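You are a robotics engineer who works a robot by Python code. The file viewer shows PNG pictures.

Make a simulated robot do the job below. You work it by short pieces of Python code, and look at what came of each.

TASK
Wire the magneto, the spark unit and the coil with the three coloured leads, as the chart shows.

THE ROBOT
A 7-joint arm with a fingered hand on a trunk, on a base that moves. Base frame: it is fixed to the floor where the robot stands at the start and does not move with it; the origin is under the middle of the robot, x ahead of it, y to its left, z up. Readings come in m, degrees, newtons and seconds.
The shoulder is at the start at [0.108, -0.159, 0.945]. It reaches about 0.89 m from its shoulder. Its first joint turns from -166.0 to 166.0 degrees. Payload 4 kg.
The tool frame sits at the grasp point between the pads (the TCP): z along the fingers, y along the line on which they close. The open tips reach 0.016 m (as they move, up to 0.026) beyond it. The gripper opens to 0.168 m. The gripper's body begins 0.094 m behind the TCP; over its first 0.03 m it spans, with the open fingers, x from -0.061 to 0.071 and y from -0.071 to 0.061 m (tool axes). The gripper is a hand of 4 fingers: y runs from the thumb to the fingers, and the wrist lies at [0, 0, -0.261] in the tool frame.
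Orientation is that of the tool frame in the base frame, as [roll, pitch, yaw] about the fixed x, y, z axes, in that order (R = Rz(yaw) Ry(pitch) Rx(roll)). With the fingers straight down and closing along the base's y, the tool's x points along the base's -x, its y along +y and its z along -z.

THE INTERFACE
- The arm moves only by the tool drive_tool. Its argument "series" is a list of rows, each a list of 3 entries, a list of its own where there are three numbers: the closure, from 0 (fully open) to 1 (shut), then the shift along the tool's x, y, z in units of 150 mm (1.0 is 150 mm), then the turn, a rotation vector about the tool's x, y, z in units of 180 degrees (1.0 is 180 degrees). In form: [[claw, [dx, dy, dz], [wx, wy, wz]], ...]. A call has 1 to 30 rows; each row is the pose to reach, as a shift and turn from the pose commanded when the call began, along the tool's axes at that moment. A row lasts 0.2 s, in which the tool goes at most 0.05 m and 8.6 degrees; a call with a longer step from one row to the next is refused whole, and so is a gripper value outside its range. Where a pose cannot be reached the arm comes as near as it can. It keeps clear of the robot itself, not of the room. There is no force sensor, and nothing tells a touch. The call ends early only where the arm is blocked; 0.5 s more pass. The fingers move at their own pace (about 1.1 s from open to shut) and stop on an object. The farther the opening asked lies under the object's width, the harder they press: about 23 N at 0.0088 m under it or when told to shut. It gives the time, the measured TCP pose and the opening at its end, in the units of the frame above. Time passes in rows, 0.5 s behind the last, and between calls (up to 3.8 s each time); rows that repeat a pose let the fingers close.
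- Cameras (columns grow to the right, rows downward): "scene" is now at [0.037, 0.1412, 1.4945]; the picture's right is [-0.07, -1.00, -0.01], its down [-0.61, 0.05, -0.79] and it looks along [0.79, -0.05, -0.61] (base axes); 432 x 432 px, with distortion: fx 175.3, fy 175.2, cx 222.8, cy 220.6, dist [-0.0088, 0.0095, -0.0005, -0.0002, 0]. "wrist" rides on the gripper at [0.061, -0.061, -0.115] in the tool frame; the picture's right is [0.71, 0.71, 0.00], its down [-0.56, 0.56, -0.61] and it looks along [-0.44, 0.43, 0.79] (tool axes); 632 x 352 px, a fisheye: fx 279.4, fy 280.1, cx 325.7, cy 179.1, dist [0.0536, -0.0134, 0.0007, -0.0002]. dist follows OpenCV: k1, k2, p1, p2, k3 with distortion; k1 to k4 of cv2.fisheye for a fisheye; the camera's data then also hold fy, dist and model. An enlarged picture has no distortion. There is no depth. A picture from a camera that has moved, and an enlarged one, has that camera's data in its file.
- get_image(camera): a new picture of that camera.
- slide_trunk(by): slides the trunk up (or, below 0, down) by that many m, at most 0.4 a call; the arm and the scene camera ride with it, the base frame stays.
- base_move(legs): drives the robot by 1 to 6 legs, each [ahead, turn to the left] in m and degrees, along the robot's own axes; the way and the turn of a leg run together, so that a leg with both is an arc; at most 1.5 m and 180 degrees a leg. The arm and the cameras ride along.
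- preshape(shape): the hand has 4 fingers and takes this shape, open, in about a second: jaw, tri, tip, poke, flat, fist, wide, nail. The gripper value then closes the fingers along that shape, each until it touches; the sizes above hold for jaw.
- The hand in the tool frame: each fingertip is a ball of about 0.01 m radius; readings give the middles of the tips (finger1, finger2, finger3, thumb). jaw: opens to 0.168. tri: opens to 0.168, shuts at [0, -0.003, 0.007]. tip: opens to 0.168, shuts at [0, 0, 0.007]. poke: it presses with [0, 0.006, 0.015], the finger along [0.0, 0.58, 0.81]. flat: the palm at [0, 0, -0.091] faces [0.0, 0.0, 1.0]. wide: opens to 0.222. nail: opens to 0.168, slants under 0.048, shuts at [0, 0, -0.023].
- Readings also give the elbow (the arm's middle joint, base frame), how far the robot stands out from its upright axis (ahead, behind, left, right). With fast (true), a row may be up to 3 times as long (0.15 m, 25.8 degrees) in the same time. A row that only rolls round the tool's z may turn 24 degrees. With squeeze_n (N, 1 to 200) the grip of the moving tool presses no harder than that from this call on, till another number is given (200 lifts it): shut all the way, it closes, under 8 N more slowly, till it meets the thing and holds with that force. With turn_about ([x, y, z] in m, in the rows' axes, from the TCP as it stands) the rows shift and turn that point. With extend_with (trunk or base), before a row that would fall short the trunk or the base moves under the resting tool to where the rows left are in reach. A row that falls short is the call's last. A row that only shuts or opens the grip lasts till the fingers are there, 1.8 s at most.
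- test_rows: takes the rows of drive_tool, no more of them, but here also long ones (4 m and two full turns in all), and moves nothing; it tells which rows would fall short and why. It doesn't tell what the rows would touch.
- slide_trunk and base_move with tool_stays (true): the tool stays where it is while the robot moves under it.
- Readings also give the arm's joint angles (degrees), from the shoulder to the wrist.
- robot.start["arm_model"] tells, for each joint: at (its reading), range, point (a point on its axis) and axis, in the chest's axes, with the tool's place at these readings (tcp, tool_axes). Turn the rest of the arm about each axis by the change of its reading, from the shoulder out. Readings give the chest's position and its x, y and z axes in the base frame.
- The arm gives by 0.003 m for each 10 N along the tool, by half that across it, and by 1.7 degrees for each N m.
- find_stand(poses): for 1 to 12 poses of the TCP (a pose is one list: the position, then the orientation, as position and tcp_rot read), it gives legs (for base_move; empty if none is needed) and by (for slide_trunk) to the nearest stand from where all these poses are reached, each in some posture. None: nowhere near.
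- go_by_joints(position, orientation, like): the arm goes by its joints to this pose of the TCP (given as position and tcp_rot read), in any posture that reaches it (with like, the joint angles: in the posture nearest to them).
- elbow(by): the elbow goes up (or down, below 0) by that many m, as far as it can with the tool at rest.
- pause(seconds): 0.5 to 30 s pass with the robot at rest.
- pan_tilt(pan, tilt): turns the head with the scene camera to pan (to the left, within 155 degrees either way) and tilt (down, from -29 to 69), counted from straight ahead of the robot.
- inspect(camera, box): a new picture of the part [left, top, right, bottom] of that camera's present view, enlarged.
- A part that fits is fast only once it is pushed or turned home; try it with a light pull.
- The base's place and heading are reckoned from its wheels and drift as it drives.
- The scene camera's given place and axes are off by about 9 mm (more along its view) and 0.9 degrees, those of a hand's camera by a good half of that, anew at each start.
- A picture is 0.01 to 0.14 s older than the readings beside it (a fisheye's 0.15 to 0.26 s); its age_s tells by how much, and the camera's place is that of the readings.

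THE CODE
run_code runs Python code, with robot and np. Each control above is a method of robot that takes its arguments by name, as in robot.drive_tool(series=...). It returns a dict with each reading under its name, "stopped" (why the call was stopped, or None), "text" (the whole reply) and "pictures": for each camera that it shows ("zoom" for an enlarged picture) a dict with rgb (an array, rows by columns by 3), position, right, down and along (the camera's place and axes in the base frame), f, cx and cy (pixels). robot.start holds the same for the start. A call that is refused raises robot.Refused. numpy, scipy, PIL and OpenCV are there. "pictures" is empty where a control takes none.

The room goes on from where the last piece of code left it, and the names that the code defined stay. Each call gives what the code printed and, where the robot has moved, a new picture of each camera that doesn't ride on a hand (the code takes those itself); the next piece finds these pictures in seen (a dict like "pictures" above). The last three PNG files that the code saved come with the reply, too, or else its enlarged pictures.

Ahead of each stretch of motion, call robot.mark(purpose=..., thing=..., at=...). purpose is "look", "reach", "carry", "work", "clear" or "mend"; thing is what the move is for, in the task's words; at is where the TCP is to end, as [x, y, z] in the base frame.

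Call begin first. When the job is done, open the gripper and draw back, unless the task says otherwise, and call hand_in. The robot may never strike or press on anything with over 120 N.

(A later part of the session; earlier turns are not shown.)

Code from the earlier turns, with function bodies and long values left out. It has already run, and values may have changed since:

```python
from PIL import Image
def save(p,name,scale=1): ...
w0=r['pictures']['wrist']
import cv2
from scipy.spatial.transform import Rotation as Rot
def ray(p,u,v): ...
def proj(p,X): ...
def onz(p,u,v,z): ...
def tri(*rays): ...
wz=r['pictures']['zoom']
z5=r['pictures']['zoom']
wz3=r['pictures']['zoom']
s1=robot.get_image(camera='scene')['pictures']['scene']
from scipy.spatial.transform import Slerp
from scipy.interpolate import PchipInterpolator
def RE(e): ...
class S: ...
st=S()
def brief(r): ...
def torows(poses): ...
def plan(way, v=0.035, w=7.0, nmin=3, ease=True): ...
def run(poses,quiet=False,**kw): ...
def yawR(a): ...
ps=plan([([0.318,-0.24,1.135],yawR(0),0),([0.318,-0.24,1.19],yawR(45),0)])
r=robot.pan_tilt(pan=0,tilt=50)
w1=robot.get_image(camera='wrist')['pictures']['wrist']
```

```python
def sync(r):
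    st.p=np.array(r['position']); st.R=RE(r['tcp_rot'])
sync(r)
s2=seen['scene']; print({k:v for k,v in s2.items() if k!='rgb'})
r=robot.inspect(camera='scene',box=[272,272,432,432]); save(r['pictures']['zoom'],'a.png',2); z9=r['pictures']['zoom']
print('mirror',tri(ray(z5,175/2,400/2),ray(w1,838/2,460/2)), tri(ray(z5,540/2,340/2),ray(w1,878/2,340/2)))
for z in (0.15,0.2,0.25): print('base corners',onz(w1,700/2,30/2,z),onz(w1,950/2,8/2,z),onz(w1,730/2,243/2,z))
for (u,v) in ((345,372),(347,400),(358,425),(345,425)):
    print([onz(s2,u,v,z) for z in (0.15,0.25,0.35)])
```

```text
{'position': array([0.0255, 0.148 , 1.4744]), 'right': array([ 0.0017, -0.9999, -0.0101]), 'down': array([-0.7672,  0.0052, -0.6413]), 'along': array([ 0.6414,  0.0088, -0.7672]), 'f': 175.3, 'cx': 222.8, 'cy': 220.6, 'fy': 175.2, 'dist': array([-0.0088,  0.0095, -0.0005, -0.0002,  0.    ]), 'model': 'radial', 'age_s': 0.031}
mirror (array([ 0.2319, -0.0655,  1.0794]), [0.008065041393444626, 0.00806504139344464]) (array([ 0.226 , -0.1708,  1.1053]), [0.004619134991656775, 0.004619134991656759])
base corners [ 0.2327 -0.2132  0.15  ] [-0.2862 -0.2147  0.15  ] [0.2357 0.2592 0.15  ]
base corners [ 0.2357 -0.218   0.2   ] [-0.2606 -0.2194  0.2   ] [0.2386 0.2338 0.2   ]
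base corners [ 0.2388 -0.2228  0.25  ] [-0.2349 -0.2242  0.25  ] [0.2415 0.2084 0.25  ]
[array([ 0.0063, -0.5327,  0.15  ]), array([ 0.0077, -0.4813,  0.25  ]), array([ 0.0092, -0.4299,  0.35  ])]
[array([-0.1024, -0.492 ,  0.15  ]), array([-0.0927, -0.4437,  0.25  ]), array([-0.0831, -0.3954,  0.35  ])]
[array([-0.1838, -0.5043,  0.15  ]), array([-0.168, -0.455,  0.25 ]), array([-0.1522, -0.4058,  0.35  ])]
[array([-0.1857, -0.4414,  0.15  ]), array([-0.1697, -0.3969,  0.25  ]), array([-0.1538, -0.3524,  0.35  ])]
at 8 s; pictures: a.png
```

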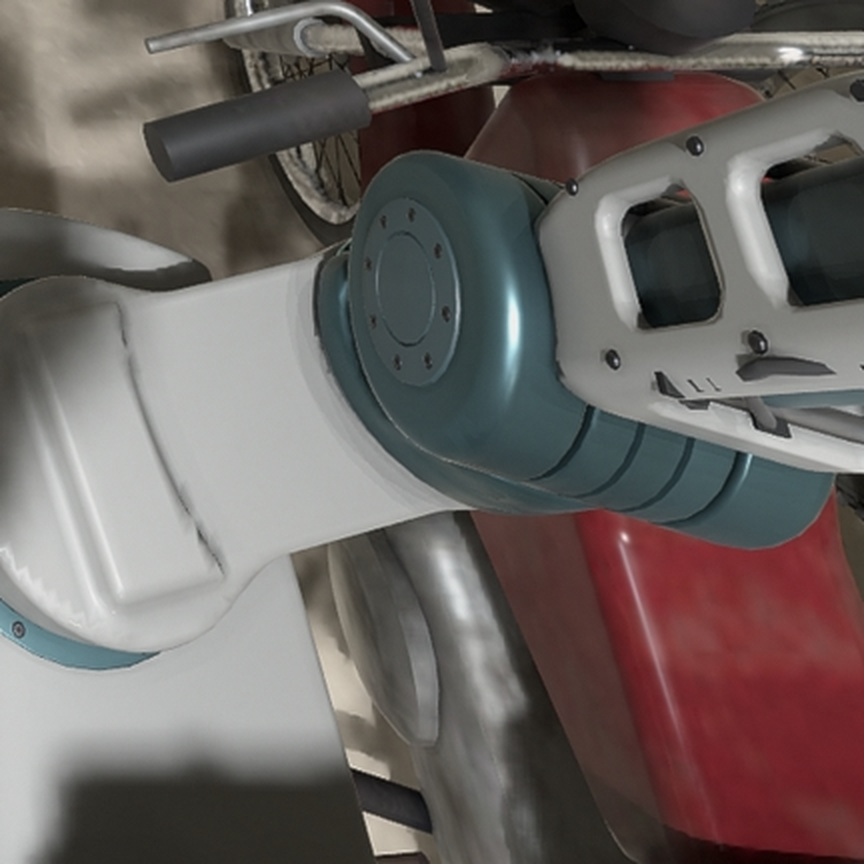

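```python
def basepose(r):
    x,y,h=r['robot x, y, heading']; return np.array([x,y,0.]),Rot.from_euler('z',h,degrees=True)
robot.mark(purpose='reach',thing='work table with the leads',at=[0.73,-0.06,1.18])
r=robot.base_move(legs=[[-0.28,-30],[0,68]]); sync(r); print(r['text'])
s3=robot.get_image(camera='scene')['pictures']['scene']; save(s3,'a.png',2)
```

```text
clock: 14.5
position: [-0.0548, -0.2992, 1.1834]
tcp_rot: [-179.9, 0.0, -172.4]
width: 0.1679
shape: jaw
fingertips: [[0.0929, 0.0001, 0.0068], [0.0, 0.0924, 0.0069], [-0.0929, -0.0003, 0.0072], [0.0, -0.0931, 0.0065]]
joint angles: [80.6, -62.8, -10.1, 74.6, -0.1, 115.0, -142.0]
elbow: [-0.24, -0.1258, 1.2887]
trunk travel left (down, up): [-0.509, 0.081]
robot x, y, heading: [-0.2371, 0.0525, -26.5]
stands out: [0.412, 0.262, 0.267, 0.349]
chest position: [-0.2292, 0.0513, 1.0266]
chest axes: [[0.8935, -0.4489, -0.0074], [0.4489, 0.8936, 0.0001], [0.0066, -0.0034, 1.0]]
head pan, tilt: [0.1, 50.1]
stopped in leg 1: the robot was blocked (the scanner: something stands in the base's way); the commanded pose is now the measured one
at 14 s; pictures: scene, a.png
```

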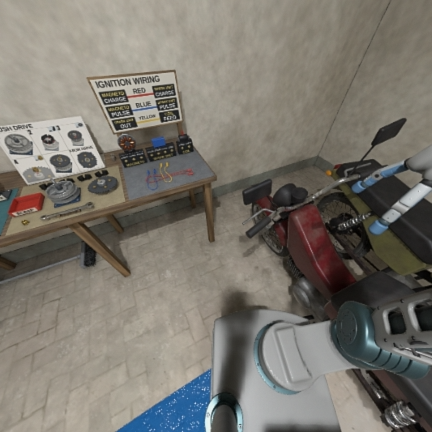

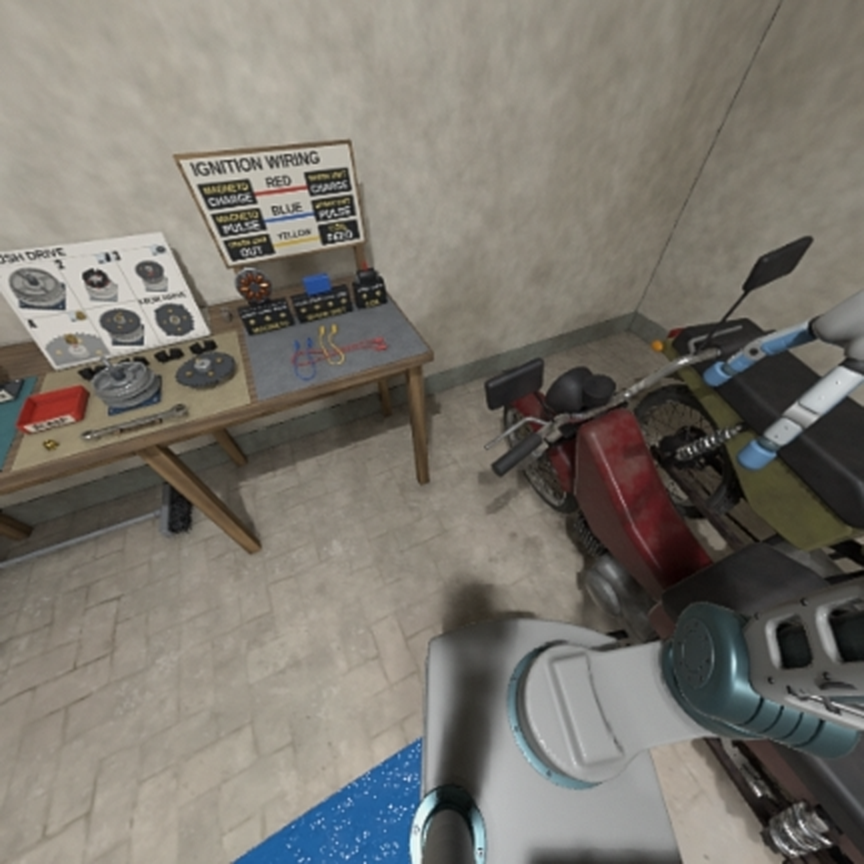

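```python
r=robot.inspect(camera='scene',box=[280,280,400,400]); save(r['pictures']['zoom'],'a.png',2); za=r['pictures']['zoom']
w2=robot.get_image(camera='wrist')['pictures']['wrist']; save(w2,'b.png',2)
```

```text
at 14 s; pictures: a.png, b.png
```

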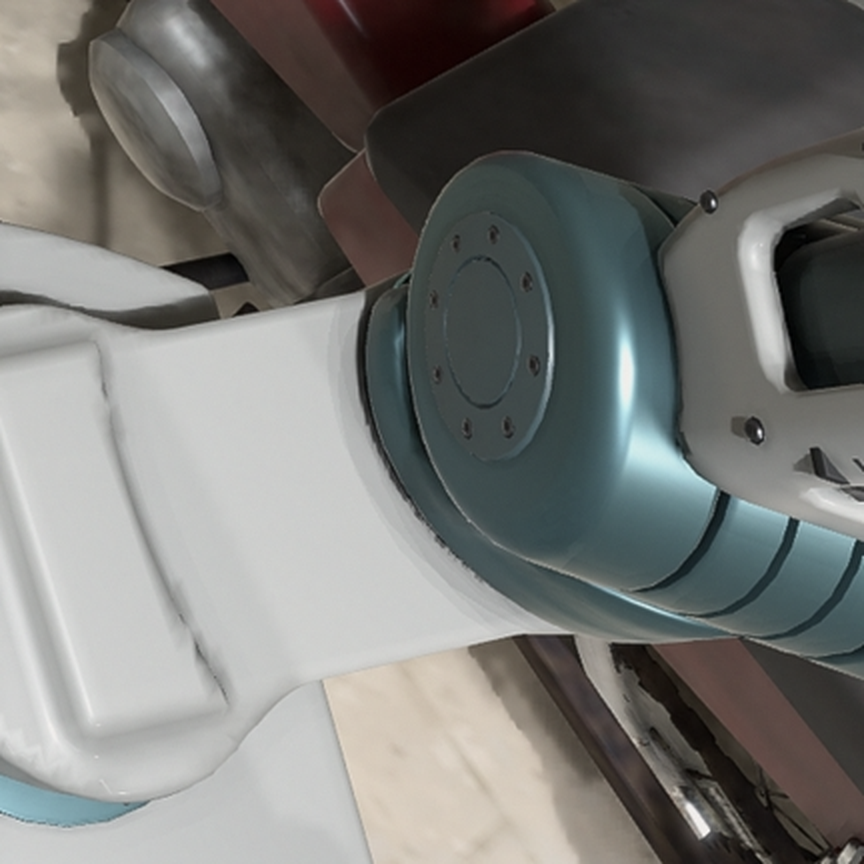

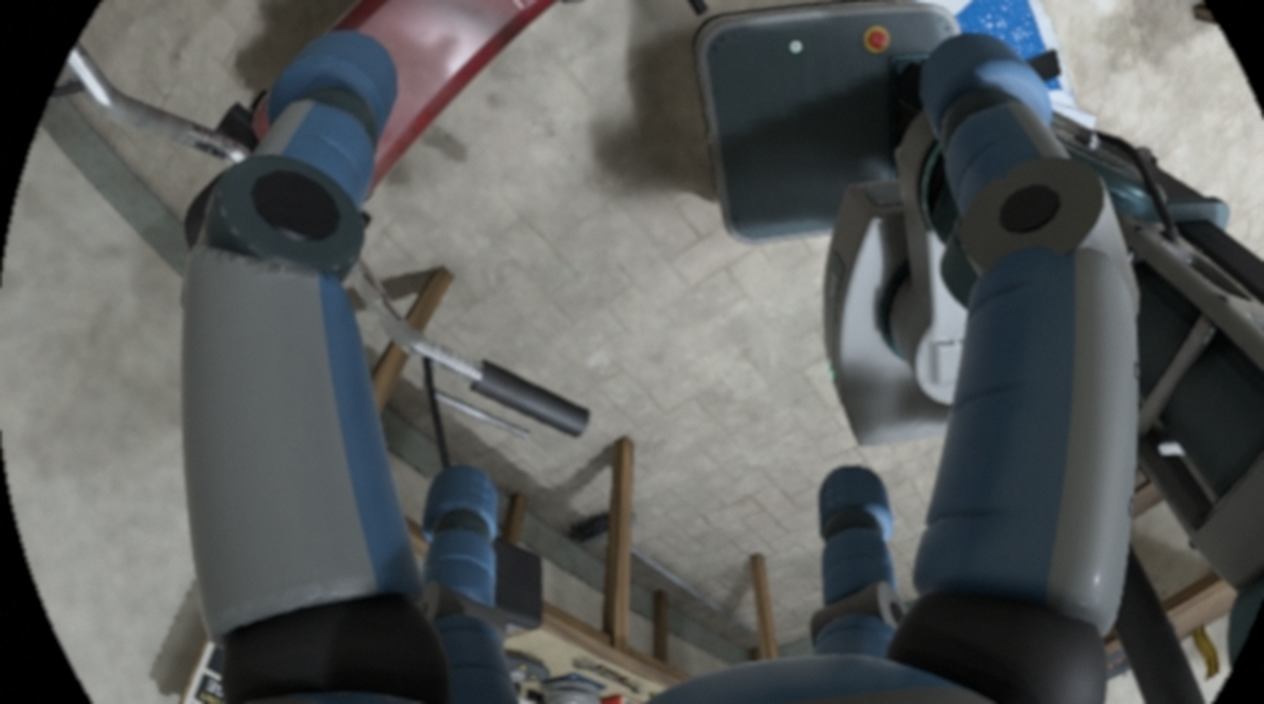

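```python
for z in (0.2,0.25,0.3): print(z,onz(w2,701/2,13/2,z), np.linalg.norm(onz(w2,701/2,13/2,z)[:2]-[-0.2371,0.0525]), np.linalg.norm(onz(w2,704/2,24/2,z)[:2]-[-0.2371,0.0525]))
robot.mark(purpose='reach',thing='work table with the leads',at=[0.73,-0.06,1.18])
r=robot.base_move(legs=[[0,67.5],[0.755,-53]]); sync(r); print(r['text'])
s4=robot.get_image(camera='scene')['pictures']['scene']; save(s4,'a.png',2)
```

```text
0.2 [-0.1437 -0.267   0.2   ] 0.3328225386927701 0.3160605271851667
0.25 [-0.1421 -0.2715  0.25  ] 0.33765927693448816 0.3216539631296573
0.3 [-0.1405 -0.2761  0.3   ] 0.342496224063057 0.3272483105506791
clock: 21.6
position: [0.722, -0.0332, 1.1824]
tcp_rot: [-179.8, 0.1, -157.6]
width: 0.1679
shape: jaw
fingertips: [[0.0929, 0.0001, 0.0068], [0.0, 0.0924, 0.0069], [-0.0929, -0.0003, 0.0072], [0.0, -0.0931, 0.0065]]
joint angles: [79.8, -62.4, -8.9, 74.0, -0.3, 114.8, -141.4]
elbow: [0.5091, 0.0877, 1.2903]
trunk travel left (down, up): [-0.509, 0.081]
robot x, y, heading: [0.4608, 0.2604, -11.5]
stands out: [0.41, 0.26, 0.267, 0.349]
chest position: [0.4598, 0.2621, 1.0245]
chest axes: [[0.9788, -0.2047, 0.0003], [0.2047, 0.9788, 0.0], [-0.0003, 0.0, 1.0]]
head pan, tilt: [0.1, 50.1]
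cut short: leg 2
at 22 s; pictures: scene, a.png
```

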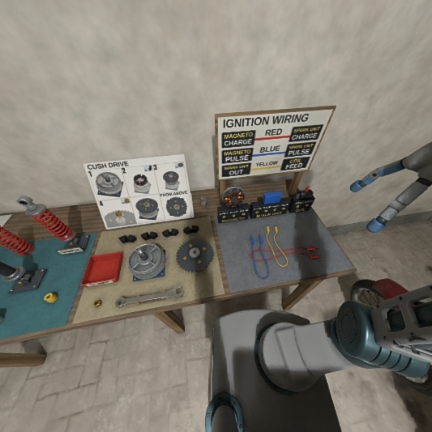

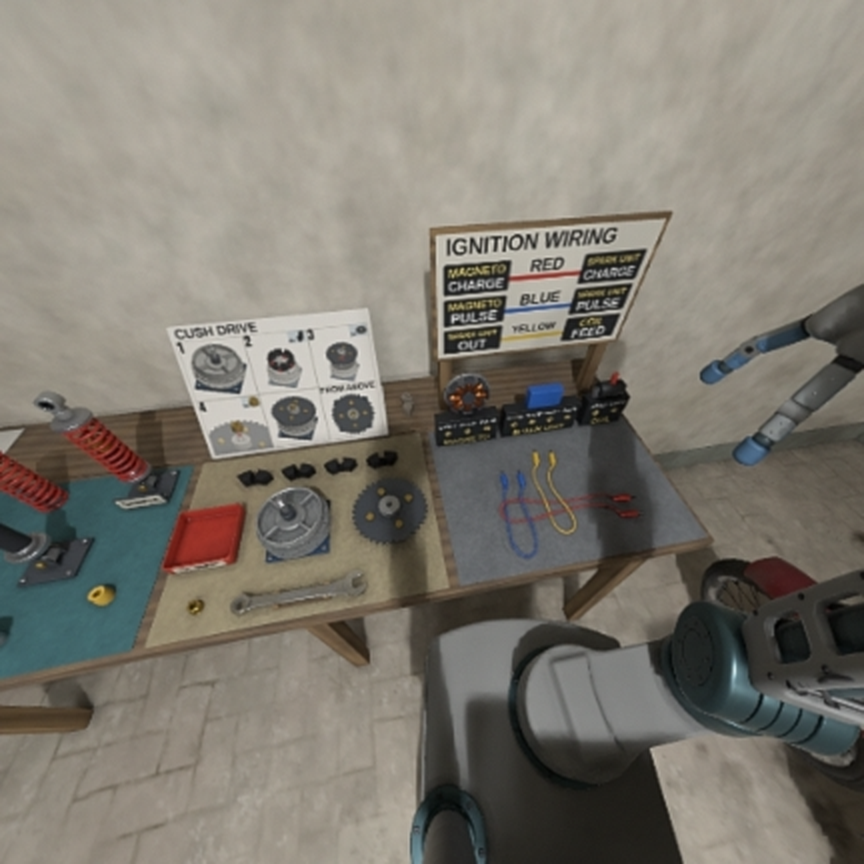

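```python
def zoom(cam,box,name=None,scale=2):
    p=robot.inspect(camera=cam,box=[int(round(b)) for b in box])['pictures']['zoom']
    if name: save(p,name,scale)
    return p
print({k:v for k,v in s4.items() if k!='rgb'})
zA=zoom('scene',[214,175,286,247],'a.png',2.5)
zB=zoom('scene',[250,175,322,247],'b.png',2.5)
zC=zoom('scene',[246,216,322,292],'c.png',2.5)
```

```text
{'position': array([0.517 , 0.4161, 1.4715]), 'right': array([-0.2031, -0.9791,  0.    ]), 'down': array([-0.7509,  0.1558, -0.6418]), 'along': array([ 0.6284, -0.1303, -0.7669]), 'f': 175.3, 'cx': 222.8, 'cy': 220.6, 'fy': 175.2, 'dist': array([-0.0088,  0.0095, -0.0005, -0.0002,  0.    ]), 'model': 'radial', 'age_s': 0.026}
at 22 s; pictures: a.png, b.png, c.png
```

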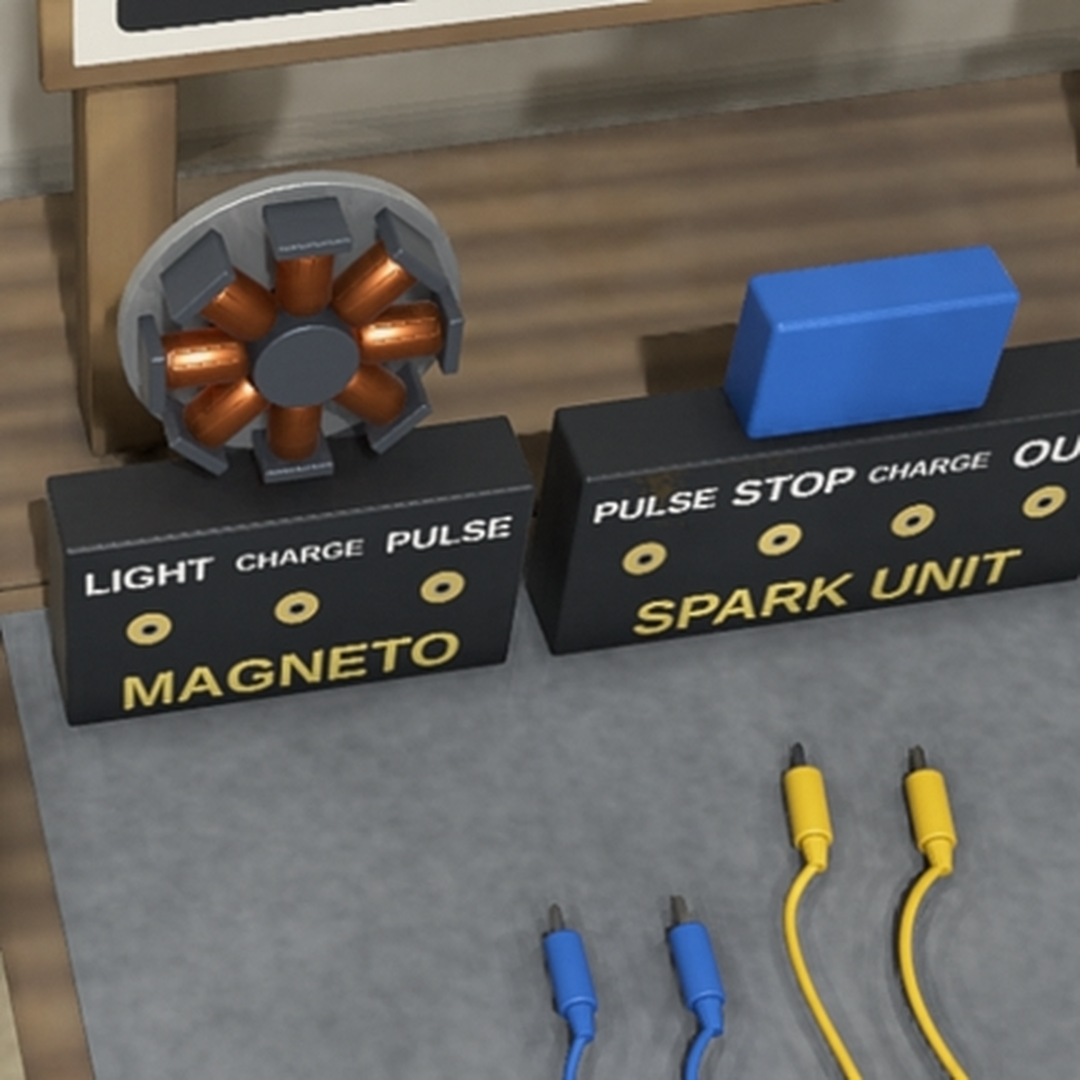

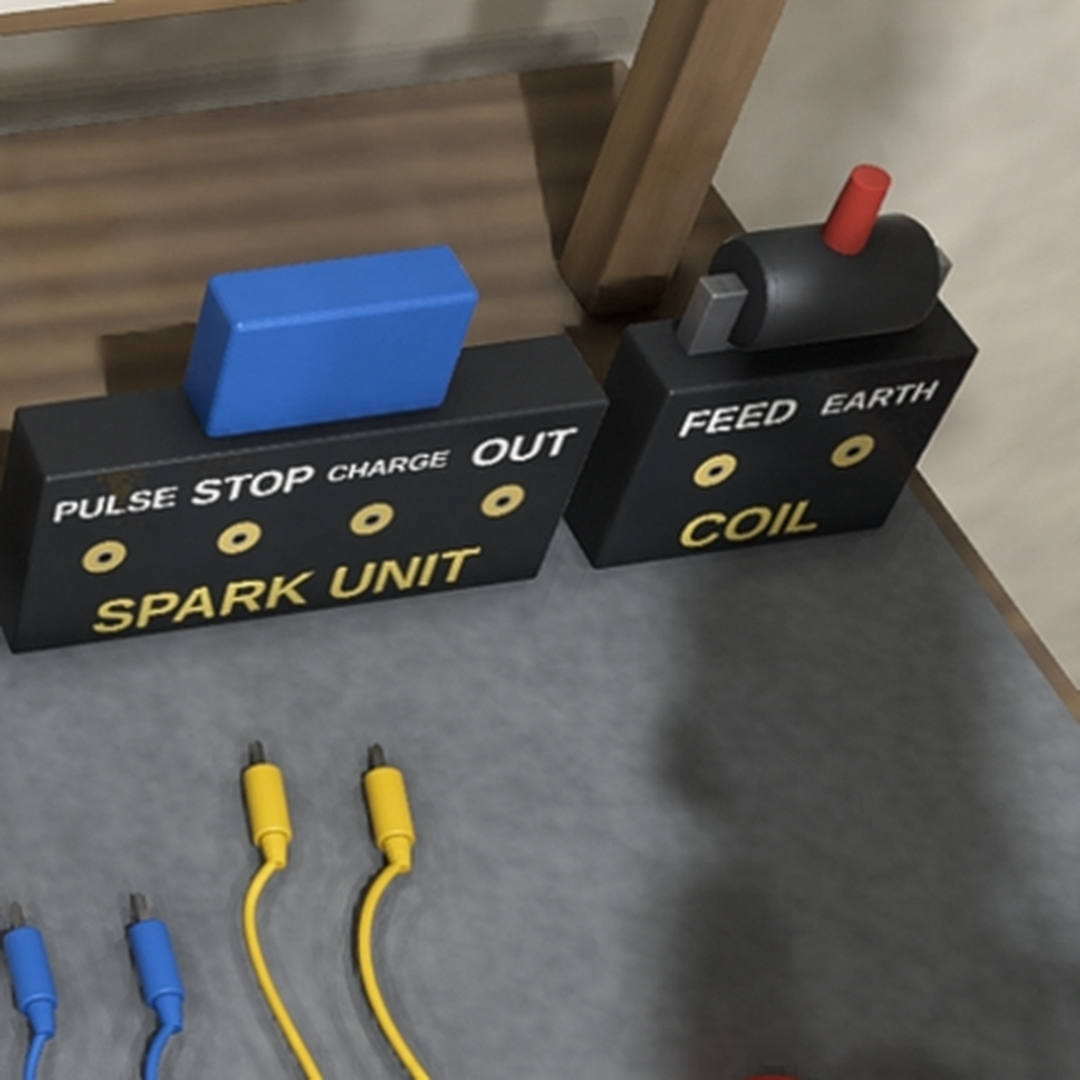

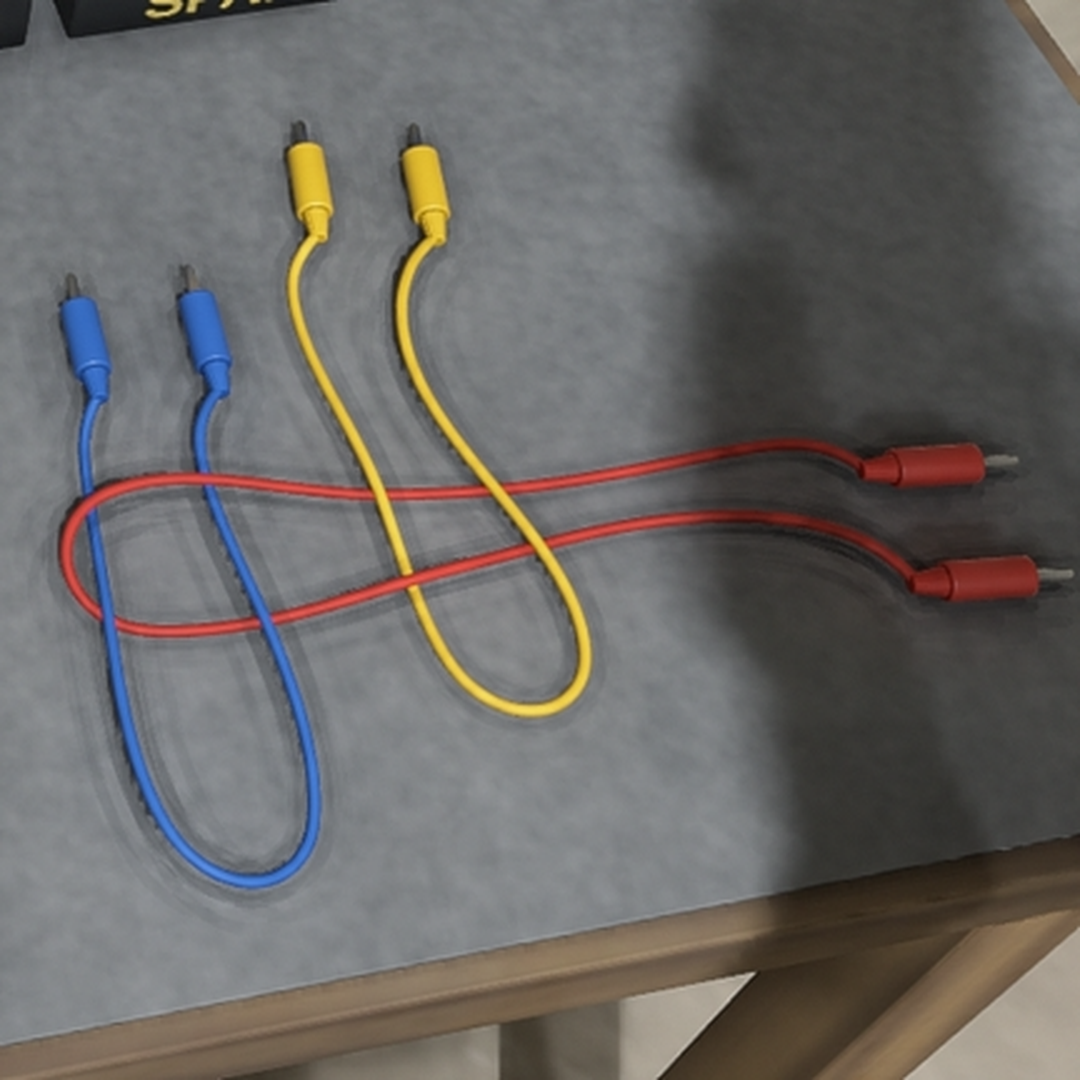

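```python
w3=robot.get_image(camera='wrist')['pictures']['wrist']; save(w3,'a.png',2.5)
print({k:v for k,v in w3.items() if k!='rgb'})
for z in (0.78,0.79,0.80):
    print(z)
    for n,(u,v) in dict(magBL=(70,724),magBR=(505,662),spBL=(553,654)).items(): print(n,onz(zA,u/2.5,v/2.5,z))
    for n,(u,v) in dict(spBL=(14,653),spBR=(535,578),coBL=(595,568),coBR=(883,526)).items(): print(n,onz(zB,u/2.5,v/2.5,z))
for n,(u,v) in dict(tip=(1018,460),sh=(983,463),end=(895,468),rel=(862,469),top=(940,446),bot=(940,485)).items(): print(n,onz(zC,u/2.5,v/2.5,0.796))
```

```text
{'position': array([ 0.6897, -0.1141,  1.2968]), 'right': array([-0.9238,  0.3829, -0.0021]), 'down': array([0.3017, 0.7311, 0.6119]), 'along': array([ 0.2358,  0.5646, -0.7909]), 'f': 279.4, 'cx': 325.7, 'cy': 179.1, 'fy': 280.1, 'dist': array([ 0.0536, -0.0134,  0.0007, -0.0002]), 'model': 'fisheye', 'age_s': 0.171}
0.78
magBL [1.0705 0.3229 0.78  ]
magBR [1.067  0.1704 0.78  ]
spBL [1.0672 0.153  0.78  ]
spBL [1.0672 0.1528 0.78  ]
spBR [ 1.0632 -0.0396  0.78  ]
coBL [ 1.0633 -0.0626  0.78  ]
coBR [ 1.0612 -0.174   0.78  ]
0.79
magBL [1.0625 0.3242 0.79  ]
magBR [1.0591 0.1739 0.79  ]
spBL [1.0592 0.1568 0.79  ]
spBL [1.0592 0.1566 0.79  ]
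spBR [ 1.0553 -0.033   0.79  ]
coBL [ 1.0554 -0.0557  0.79  ]
coBR [ 1.0534 -0.1655  0.79  ]
0.8
magBL [1.0545 0.3256 0.8   ]
magBR [1.0511 0.1775 0.8   ]
spBL [1.0512 0.1606 0.8   ]
spBL [1.0512 0.1605 0.8   ]
spBR [ 1.0474 -0.0264  0.8   ]
coBL [ 1.0475 -0.0488  0.8   ]
coBR [ 1.0455 -0.1569  0.8   ]
tip [ 0.8269 -0.0789  0.796 ]
sh [ 0.8281 -0.0676  0.796 ]
end [ 0.832  -0.0397  0.796 ]
rel [ 0.8338 -0.0294  0.796 ]
top [ 0.8364 -0.0576  0.796 ]
bot [ 0.8237 -0.0503  0.796 ]
at 22 s; pictures: a.png
```

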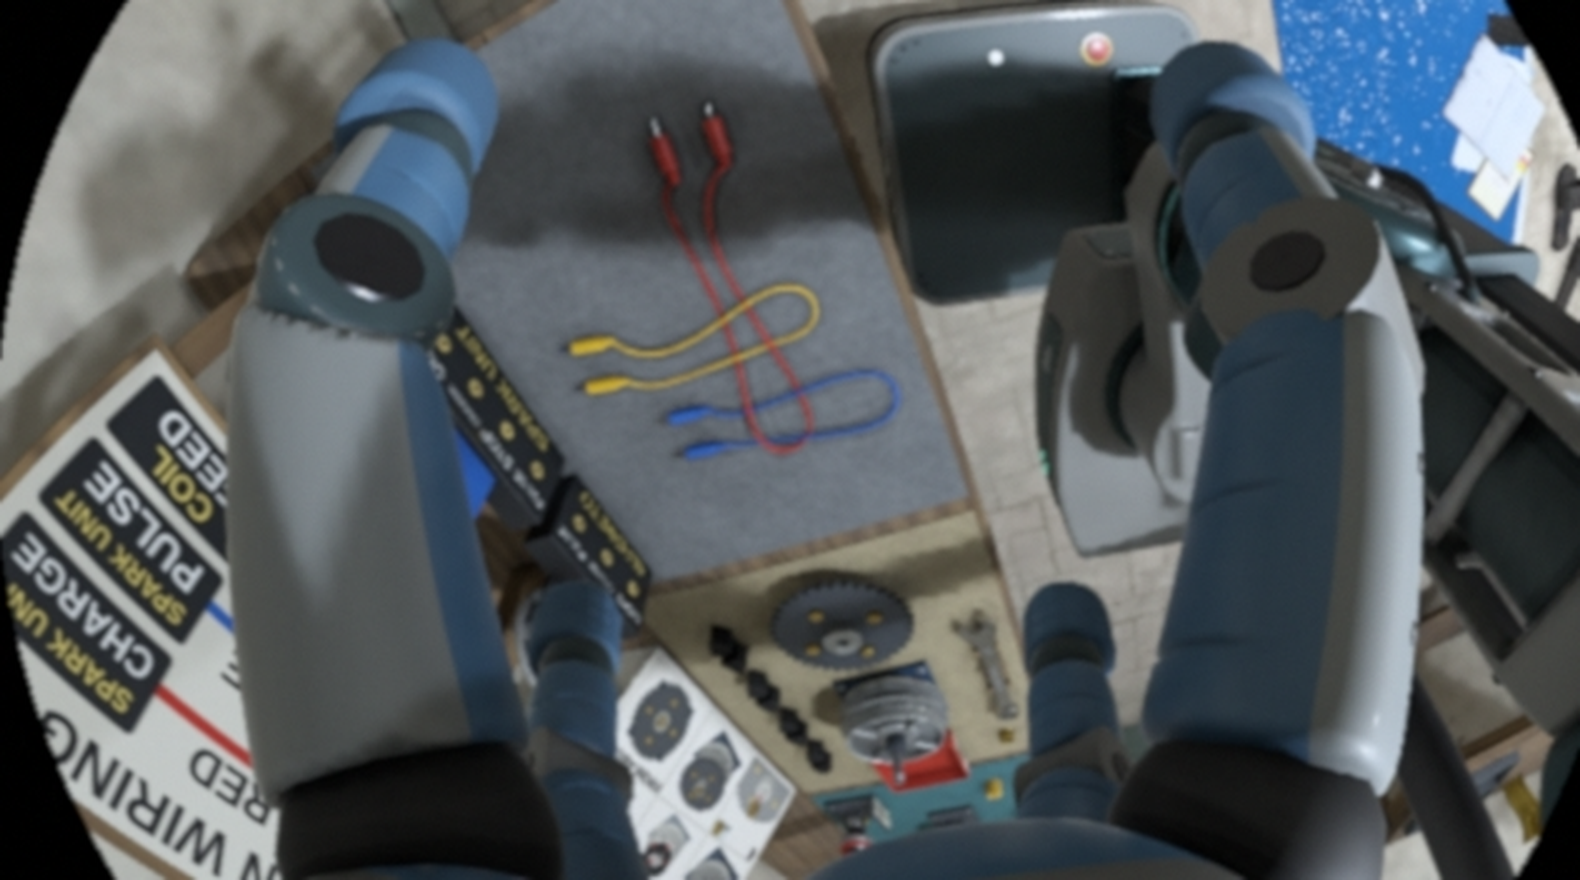

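```python
wA=zoom('wrist',[165,125,275,250],'a.png',1.7)
wB=zoom('wrist',[215,30,335,190],'b.png',1.7)
print(wA['rgb'].shape,wA['f'],wB['f'])
```

```text
(632, 632, 3) 1259.7 970.9
at 22 s; pictures: a.png, b.png
```

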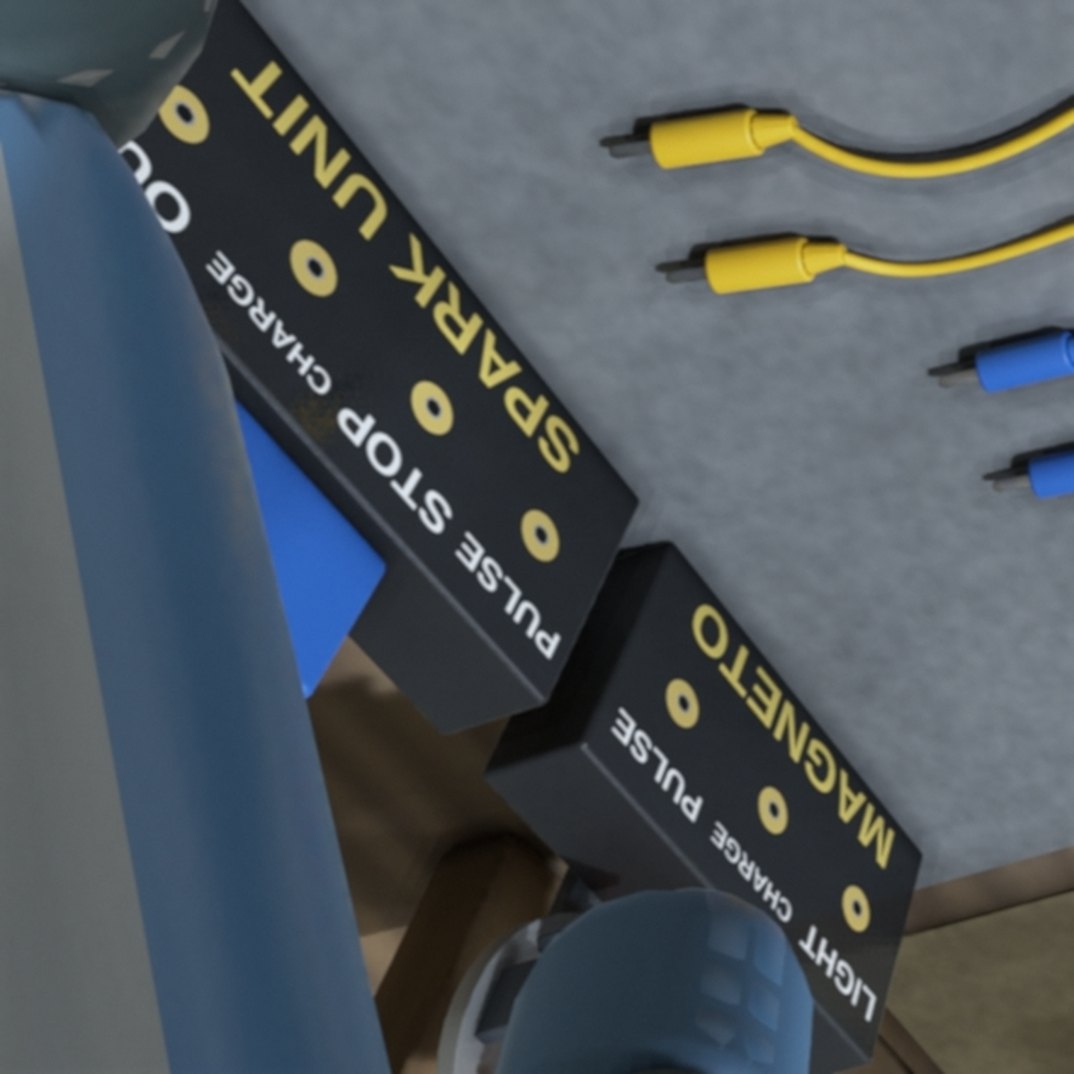

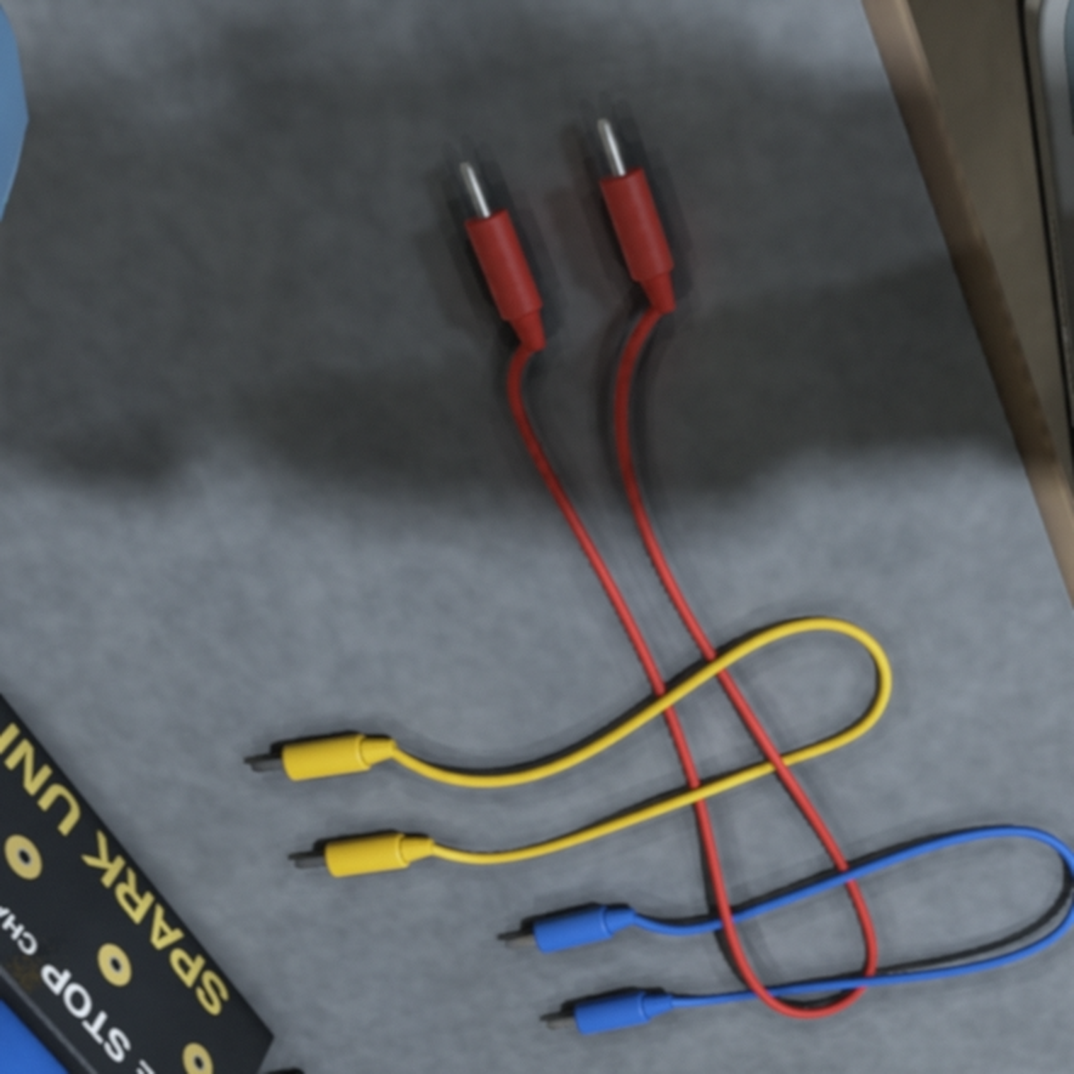

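```python
def R_(p,u,v,s): return ray(p,(u+.5)/s-.5,(v+.5)/s-.5)
def ringfit(p,u,v,rad):
    im=p['rgb'].astype(float); H,W=im.shape[:2]
    y,x=np.mgrid[0:H,0:W]; m=(x-u)**2+(y-v)**2<rad**2
    g=(im[...,0]+im[...,1])/2-im[...,2]
    hi=np.percentile(g[m],90); lo=np.percentile(g[m],10)
    b=((g>(hi+lo)/2)&m).astype(np.uint8)
    cs,_=cv2.findContours(b,cv2.RETR_EXTERNAL,cv2.CHAIN_APPROX_NONE)
    cs=[c for c in cs if len(c)>=10]
    c=min(cs,key=lambda c:np.linalg.norm(c[:,0].mean(0)-[u,v]))
    hull=cv2.convexHull(c); M=cv2.moments(hull); e=cv2.fitEllipse(c)
    return np.array([M['m10']/M['m00'],M['m01']/M['m00']]),e
names=['mL','mC','mP','sP','sS','sC','sO','cF','cE']
sc={'mL':(zA,149,629),'mC':(zA,296,607),'mP':(zA,442,587),'sP':(zA,644,558),'sS':(zA,779,539),'sC':(zB,371,519),'sO':(zB,502,501),'cF':(zB,714,470),'cE':(zB,852,451)}
wc={'sO':(184,114),'sC':(314,268),'sS':(433,408),'sP':(540,535),'mP':(682,703),'mC':(773,810),'mL':(856,908)}
scray={};wray={};SK={}
for n,(p,u,v) in sc.items():
    c,e=ringfit(p,u/2.5,v/2.5,12); scray[n]=ray(p,*c)
    if n in wc:
        c2,e2=ringfit(wA,wc[n][0]/1.7,wc[n][1]/1.7,21); wray[n]=ray(wA,*c2)
        X,res=tri(scray[n],wray[n]); SK[n]=X; print(n,X,res[0],np.round(e2[1],1))
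print('spBL',tri(R_(zA,553,654,2.5),R_(wA,638,501,1.7)))
print('magBR',tri(R_(zA,505,662,2.5),R_(wA,669,541,1.7)))
print('magBL',tri(R_(zA,70,724,2.5),R_(wA,922,853,1.7)))
print('spTL',tri(R_(zA,585,480,2.5),R_(wA,545,702,1.7)))
print('spTLb',tri(R_(zA,555,410,2.5),R_(wA,447,735,1.7)))
print('magTR',tri(R_(zA,532,485,2.5),R_(wA,583,745,1.7)))
print('bluebox',tri(R_(zA,750,437,2.5),R_(wA,386,568,1.7)))
for n,a,b in (('r1 tip',(1018,460),(464,164)),('r1 sh',(981,463),(487,216)),('r1 rel',(862,469),(535,348)),('r2 tip',(1073,574),(603,119)),('r2 sh',(1036,577),(621,175)),('r2 rel',(912,584),(664,311)),
   ('y1 rel',(322,238),(432,847)),('y2 rel',(437,242),(392,747)),('b1 rel',(99,400),(671,1003)),('b2 rel',(219,393),(633,916))):
    print(n,tri(R_(zC,*a,2.5),R_(wB,*b,1.7)))
```

```text
mL [1.0548 0.3001 0.8474] 0.003657368120192608 [15.  27.5]
mC [1.0542 0.2521 0.8471] 0.003741208503135405 [15.9 27.9]
mP [1.0537 0.204  0.847 ] 0.0037552991311529628 [17.5 28.5]
sP [1.0529 0.1363 0.8466] 0.003933733765592087 [19.4 31. ]
sS [1.0523 0.09   0.8465] 0.004006136541967065 [21.1 32.8]
sC [1.0522 0.0441 0.8459] 0.003956510596707564 [22.5 35. ]
sO [ 1.0509 -0.0016  0.8466] 0.0040654543610091085 [24.6 34. ]
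spBL (array([1.0542, 0.1611, 0.8027]), [0.0037024463087980135, 0.0037024463087979138])
magBR (array([1.0548, 0.1777, 0.8021]), [0.003935361660881551, 0.003935361660881575])
magBL (array([1.0566, 0.326 , 0.8026]), [0.0030046977443795204, 0.00300469774437896])
spTL (array([1.0539, 0.1613, 0.8869]), [0.003912924562705851, 0.003912924562706153])
spTLb (array([1.0852, 0.1611, 0.8874]), [0.003881787097982139, 0.0038817870979821105])
magTR (array([1.0545, 0.1784, 0.8872]), [0.0035920293946572926, 0.003592029394657549])
bluebox (array([1.0588, 0.1059, 0.8902]), [0.004156037579816113, 0.004156037579816465])
r1 tip (array([ 0.8272, -0.0729,  0.8041]), [0.003535133013878938, 0.003535133013878925])
r1 sh (array([ 0.8275, -0.0595,  0.8064]), [0.0035315937577893295, 0.003531593757789332])
r1 rel (array([ 0.8336, -0.0236,  0.8047]), [0.003319001164839203, 0.003319001164839389])
r2 tip (array([ 0.7879, -0.068 ,  0.8033]), [0.003102713469525545, 0.0031027134695253743])
r2 sh (array([ 0.7887, -0.0546,  0.8061]), [0.0036739560389130207, 0.003673956038913226])
r2 rel (array([ 0.7947, -0.0185,  0.8042]), [0.0034314765072066896, 0.0034314765072067277])
y1 rel (array([0.9492, 0.1084, 0.8082]), [0.0037825751966344364, 0.0037825751966344343])
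y2 rel (array([0.9416, 0.0706, 0.8057]), [0.0039026811130753853, 0.0039026811130752044])
b1 rel (array([0.9033, 0.2006, 0.8091]), [0.003613351489212176, 0.003613351489212386])
b2 rel (array([0.8994, 0.1619, 0.8066]), [0.0034107411690856523, 0.0034107411690856818])
at 22 s; pictures: none, as the robot has not moved
```

```python
robot.mark(purpose='reach',thing='yellow lead plug',at=[0.722,-0.033,1.182])
r=robot.preshape(shape='tip'); print(r['text'])
zH=zoom('scene',[330,110,432,250],'a.png',2)
w4=robot.get_image(camera='wrist')['pictures']['wrist']; save(w4,'b.png',2)
```

```text
clock: 22.5
position: [0.7222, -0.0333, 1.1823]
tcp_rot: [-179.8, 0.1, -157.6]
width: 0.1679
shape: tip
fingertips: [[0.1222, 0.0003, -0.0112], [0.0, 0.0924, 0.0069], [-0.1223, 0.0, -0.0113], [0.0, -0.0931, 0.0065]]
joint angles: [79.9, -62.4, -9.0, 74.0, -0.3, 114.8, -141.4]
elbow: [0.5091, 0.0877, 1.2903]
trunk travel left (down, up): [-0.509, 0.081]
robot x, y, heading: [0.4607, 0.2604, -11.5]
stands out: [0.435, 0.26, 0.267, 0.349]
chest position: [0.46, 0.2621, 1.0245]
chest axes: [[0.9788, -0.2047, 0.0], [0.2047, 0.9788, 0.0001], [0.0, -0.0001, 1.0]]
head pan, tilt: [0.1, 50.1]
at 22 s; pictures: scene, a.png, b.png
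```

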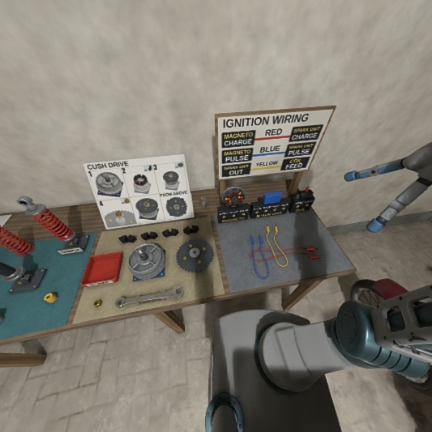

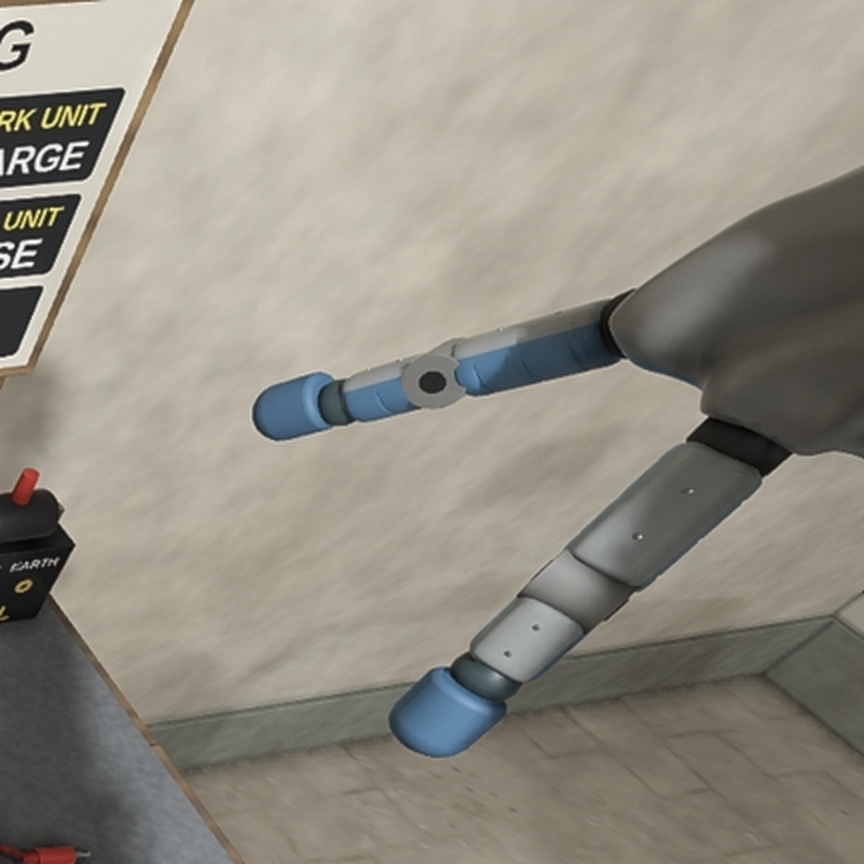

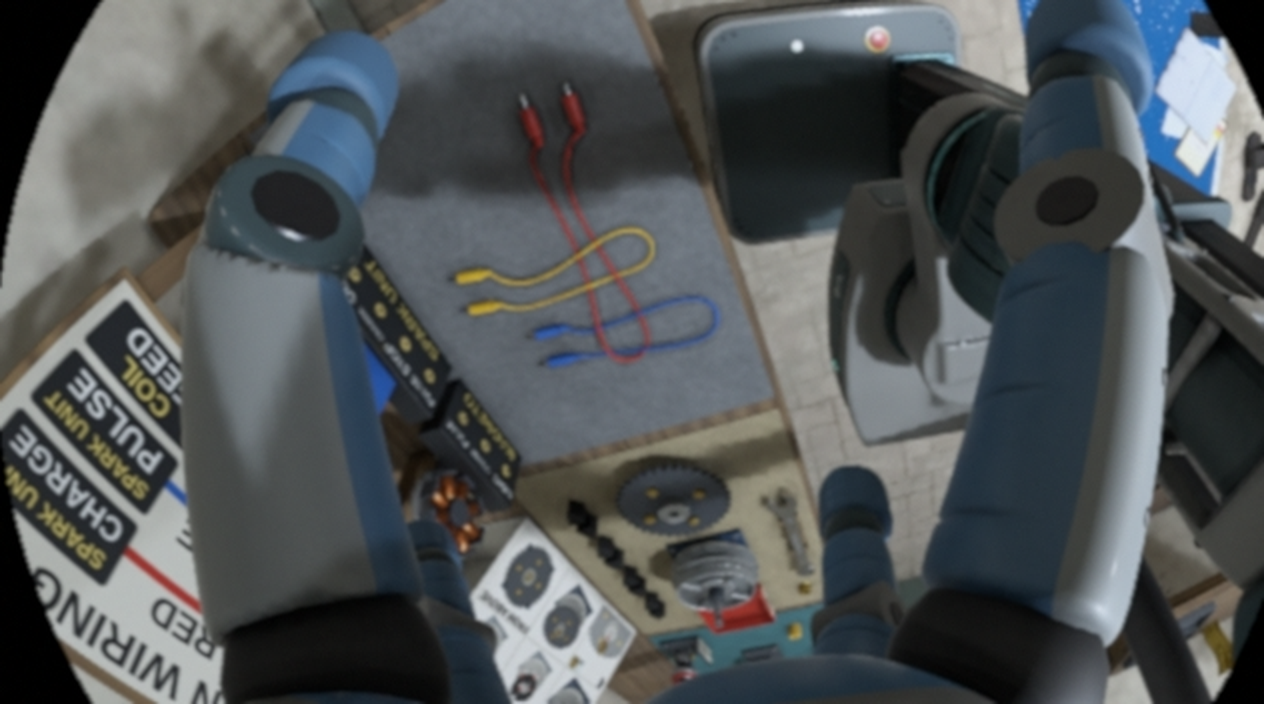

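```python
def OZ(p,u,v,s,z): return onz(p,(u+.5)/s-.5,(v+.5)/s-.5,z)
from scipy.optimize import least_squares
def colmask(p,col):
    im=p['rgb'].astype(float); R,G,B=im[...,0],im[...,1],im[...,2]; T=R+G+B+30
    if col=='b': return (B-R)/T
    if col=='y': return ((R+G)/2-B)/T
    if col=='r': return (R-(G+B)/2)/T
from scipy.ndimage import map_coordinates
def projN(p,X):
    d=np.asarray(X,float)-p['position']; c=np.stack([d@p['right'],d@p['down'],d@p['along']],-1)
    return np.stack([p['cx']+p['f']*c[...,0]/c[...,2],p['cy']+p['f']*c[...,1]/c[...,2]],-1)
PL=dict(a=0.006,L=0.028,pin=0.015,rel=0.009)
def circ(c,ax,r,n=36):
    u=np.cross(ax,[0,0,1.]); u/=np.linalg.norm(u); v=np.cross(ax,u); t=np.linspace(0,2*np.pi,n,endpoint=False)
    return c+r*(np.outer(np.cos(t),u)+np.outer(np.sin(t),v))
def axv(yaw,pitch=0): 
    y,p=np.radians(yaw),np.radians(pitch); return np.array([np.cos(y)*np.cos(p),np.sin(y)*np.cos(p),np.sin(p)])
def drawplug(im,p,sh,ax,s,col=(0,255,0)):
    for pts in (np.vstack([circ(sh,ax,PL['a']),circ(sh-ax*PL['L'],ax,PL['a'])]),np.vstack([circ(sh,ax,0.002),circ(sh+ax*(PL['pin']-0.0015),ax,0.002),[sh+ax*PL['pin']]]),np.vstack([circ(sh-ax*PL['L'],ax,0.004),circ(sh-ax*(PL['L']+PL['rel']),ax,0.0025)])):
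        uv=(projN(p,pts)+.5)*s-.5; h=cv2.convexHull((uv*16).astype(np.int32)); cv2.polylines(im,[h],True,col,1,cv2.LINE_AA,4)
def big(p,s): return np.array(Image.fromarray(p['rgb']).resize((int(p['rgb'].shape[1]*s),int(p['rgb'].shape[0]*s)),Image.LANCZOS))
pl={}
for n,a,b in (('b1',(72,277),(99,398)),('b2',(188,267),(218,391)),('y1',(298,123),(321,236)),('y2',(413,126),(436,240)),('r1',(1018,460),(862,469)),('r2',(1073,574),(912,584))):
    A=OZ(zC,*a,2.5,0.8075);B=OZ(zC,*b,2.5,0.8075); d=A-B; print(n,A,B,np.linalg.norm(d),np.degrees(np.arctan2(d[1],d[0])))
for n,a,b in (('b1',(548,1021),(671,1003)),('b2',(505,941),(633,916)),('y1',(296,863),(432,847)),('y2',(252,767),(392,747)),('r1',(464,164),(535,348)),('r2',(603,119),(664,311))):
    A=OZ(wB,*a,1.7,0.8075);B=OZ(wB,*b,1.7,0.8075); d=A-B; print(n,A,B,np.linalg.norm(d),np.degrees(np.arctan2(d[1],d[0])))
def gR(yaw,tilt=0):
    # hand for a plug pointing along yaw; camera behind; tilt leans the hand back
    return Rot.from_euler('z',yaw,degrees=True)*Rot.from_euler('y',-tilt,degrees=True)*yawR(-45)
print(gR(0,10).apply([0,0,1]),gR(0,0).apply([0.061,-0.061,-0.115]))
for p,R in (([0.91,0.16,0.82],gR(5)),([1.02,0.25,0.85],gR(-1,12)),([1.02,-0.08,0.85],gR(-1,12)),([0.79,-0.02,0.82],gR(-97))):
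    print(robot.test_rows(series=torows([(np.array([0.85,0.08,1.0]),gR(0),0.7),(np.array(p),R,0.7)]))['text'])
```

```text
b1 [0.9469 0.1942 0.8075] [0.9008 0.1999 0.8075] 0.04639437834467348 -7.14254817214195
b2 [0.943  0.1558 0.8075] [0.8957 0.1625 0.8075] 0.04774410418789986 -8.0093084397154
y1 [0.9927 0.0988 0.8075] [0.946  0.1086 0.8075] 0.0477382726416605 -11.871224991463878
y2 [0.9834 0.0608 0.8075] [0.9367 0.0721 0.8075] 0.048078635869377856 -13.646699505577091
r1 [ 0.8219 -0.0704  0.8075] [ 0.8287 -0.0217  0.8075] 0.04915610180889155 -98.00547675792468
r2 [ 0.783  -0.0652  0.8075] [ 0.7897 -0.0165  0.8075] 0.04915682894071109 -97.86005061837902
b1 [0.9548 0.1931 0.8075] [0.908  0.2032 0.8075] 0.04790402794252942 -12.111577406087292
b2 [0.9508 0.1547 0.8075] [0.9026 0.1627 0.8075] 0.0488749666712814 -9.39308814852171
y1 [1.0016 0.0974 0.8075] [0.9538 0.11   0.8075] 0.04938142436449787 -14.743192159479657
y2 [0.9929 0.0595 0.8075] [0.945  0.071  0.8075] 0.04922304731179828 -13.566249475281246
r1 [ 0.8298 -0.0724  0.8075] [ 0.8362 -0.0233  0.8075] 0.049475985797889414 -97.35984115859783
r2 [ 0.7901 -0.0676  0.8075] [ 0.7974 -0.0182  0.8075] 0.04995993213706201 -98.34893705805153
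[ 0.1736  0.     -0.9848] [-0.0863  0.      0.115 ]
every row is in reach
fingertips at the last pose, as now bent (base frame): [[0.816, 0.235, 0.831], [0.97, 0.228, 0.813], [1.003, 0.078, 0.831], [0.85, 0.085, 0.813]]
every row is in reach
fingertips at the last pose, as now bent (base frame): [[0.935, 0.334, 0.843], [1.087, 0.311, 0.856], [1.1, 0.159, 0.878], [0.956, 0.182, 0.829]]
every row is in reach
fingertips at the last pose, as now bent (base frame): [[0.935, 0.004, 0.843], [1.087, -0.019, 0.857], [1.101, -0.171, 0.879], [0.956, -0.148, 0.83]]
every row is in reach
fingertips at the last pose, as now bent (base frame): [[0.886, 0.052, 0.831], [0.847, -0.097, 0.813], [0.694, -0.099, 0.832], [0.733, 0.05, 0.813]]
at 22 s; pictures: scene
```

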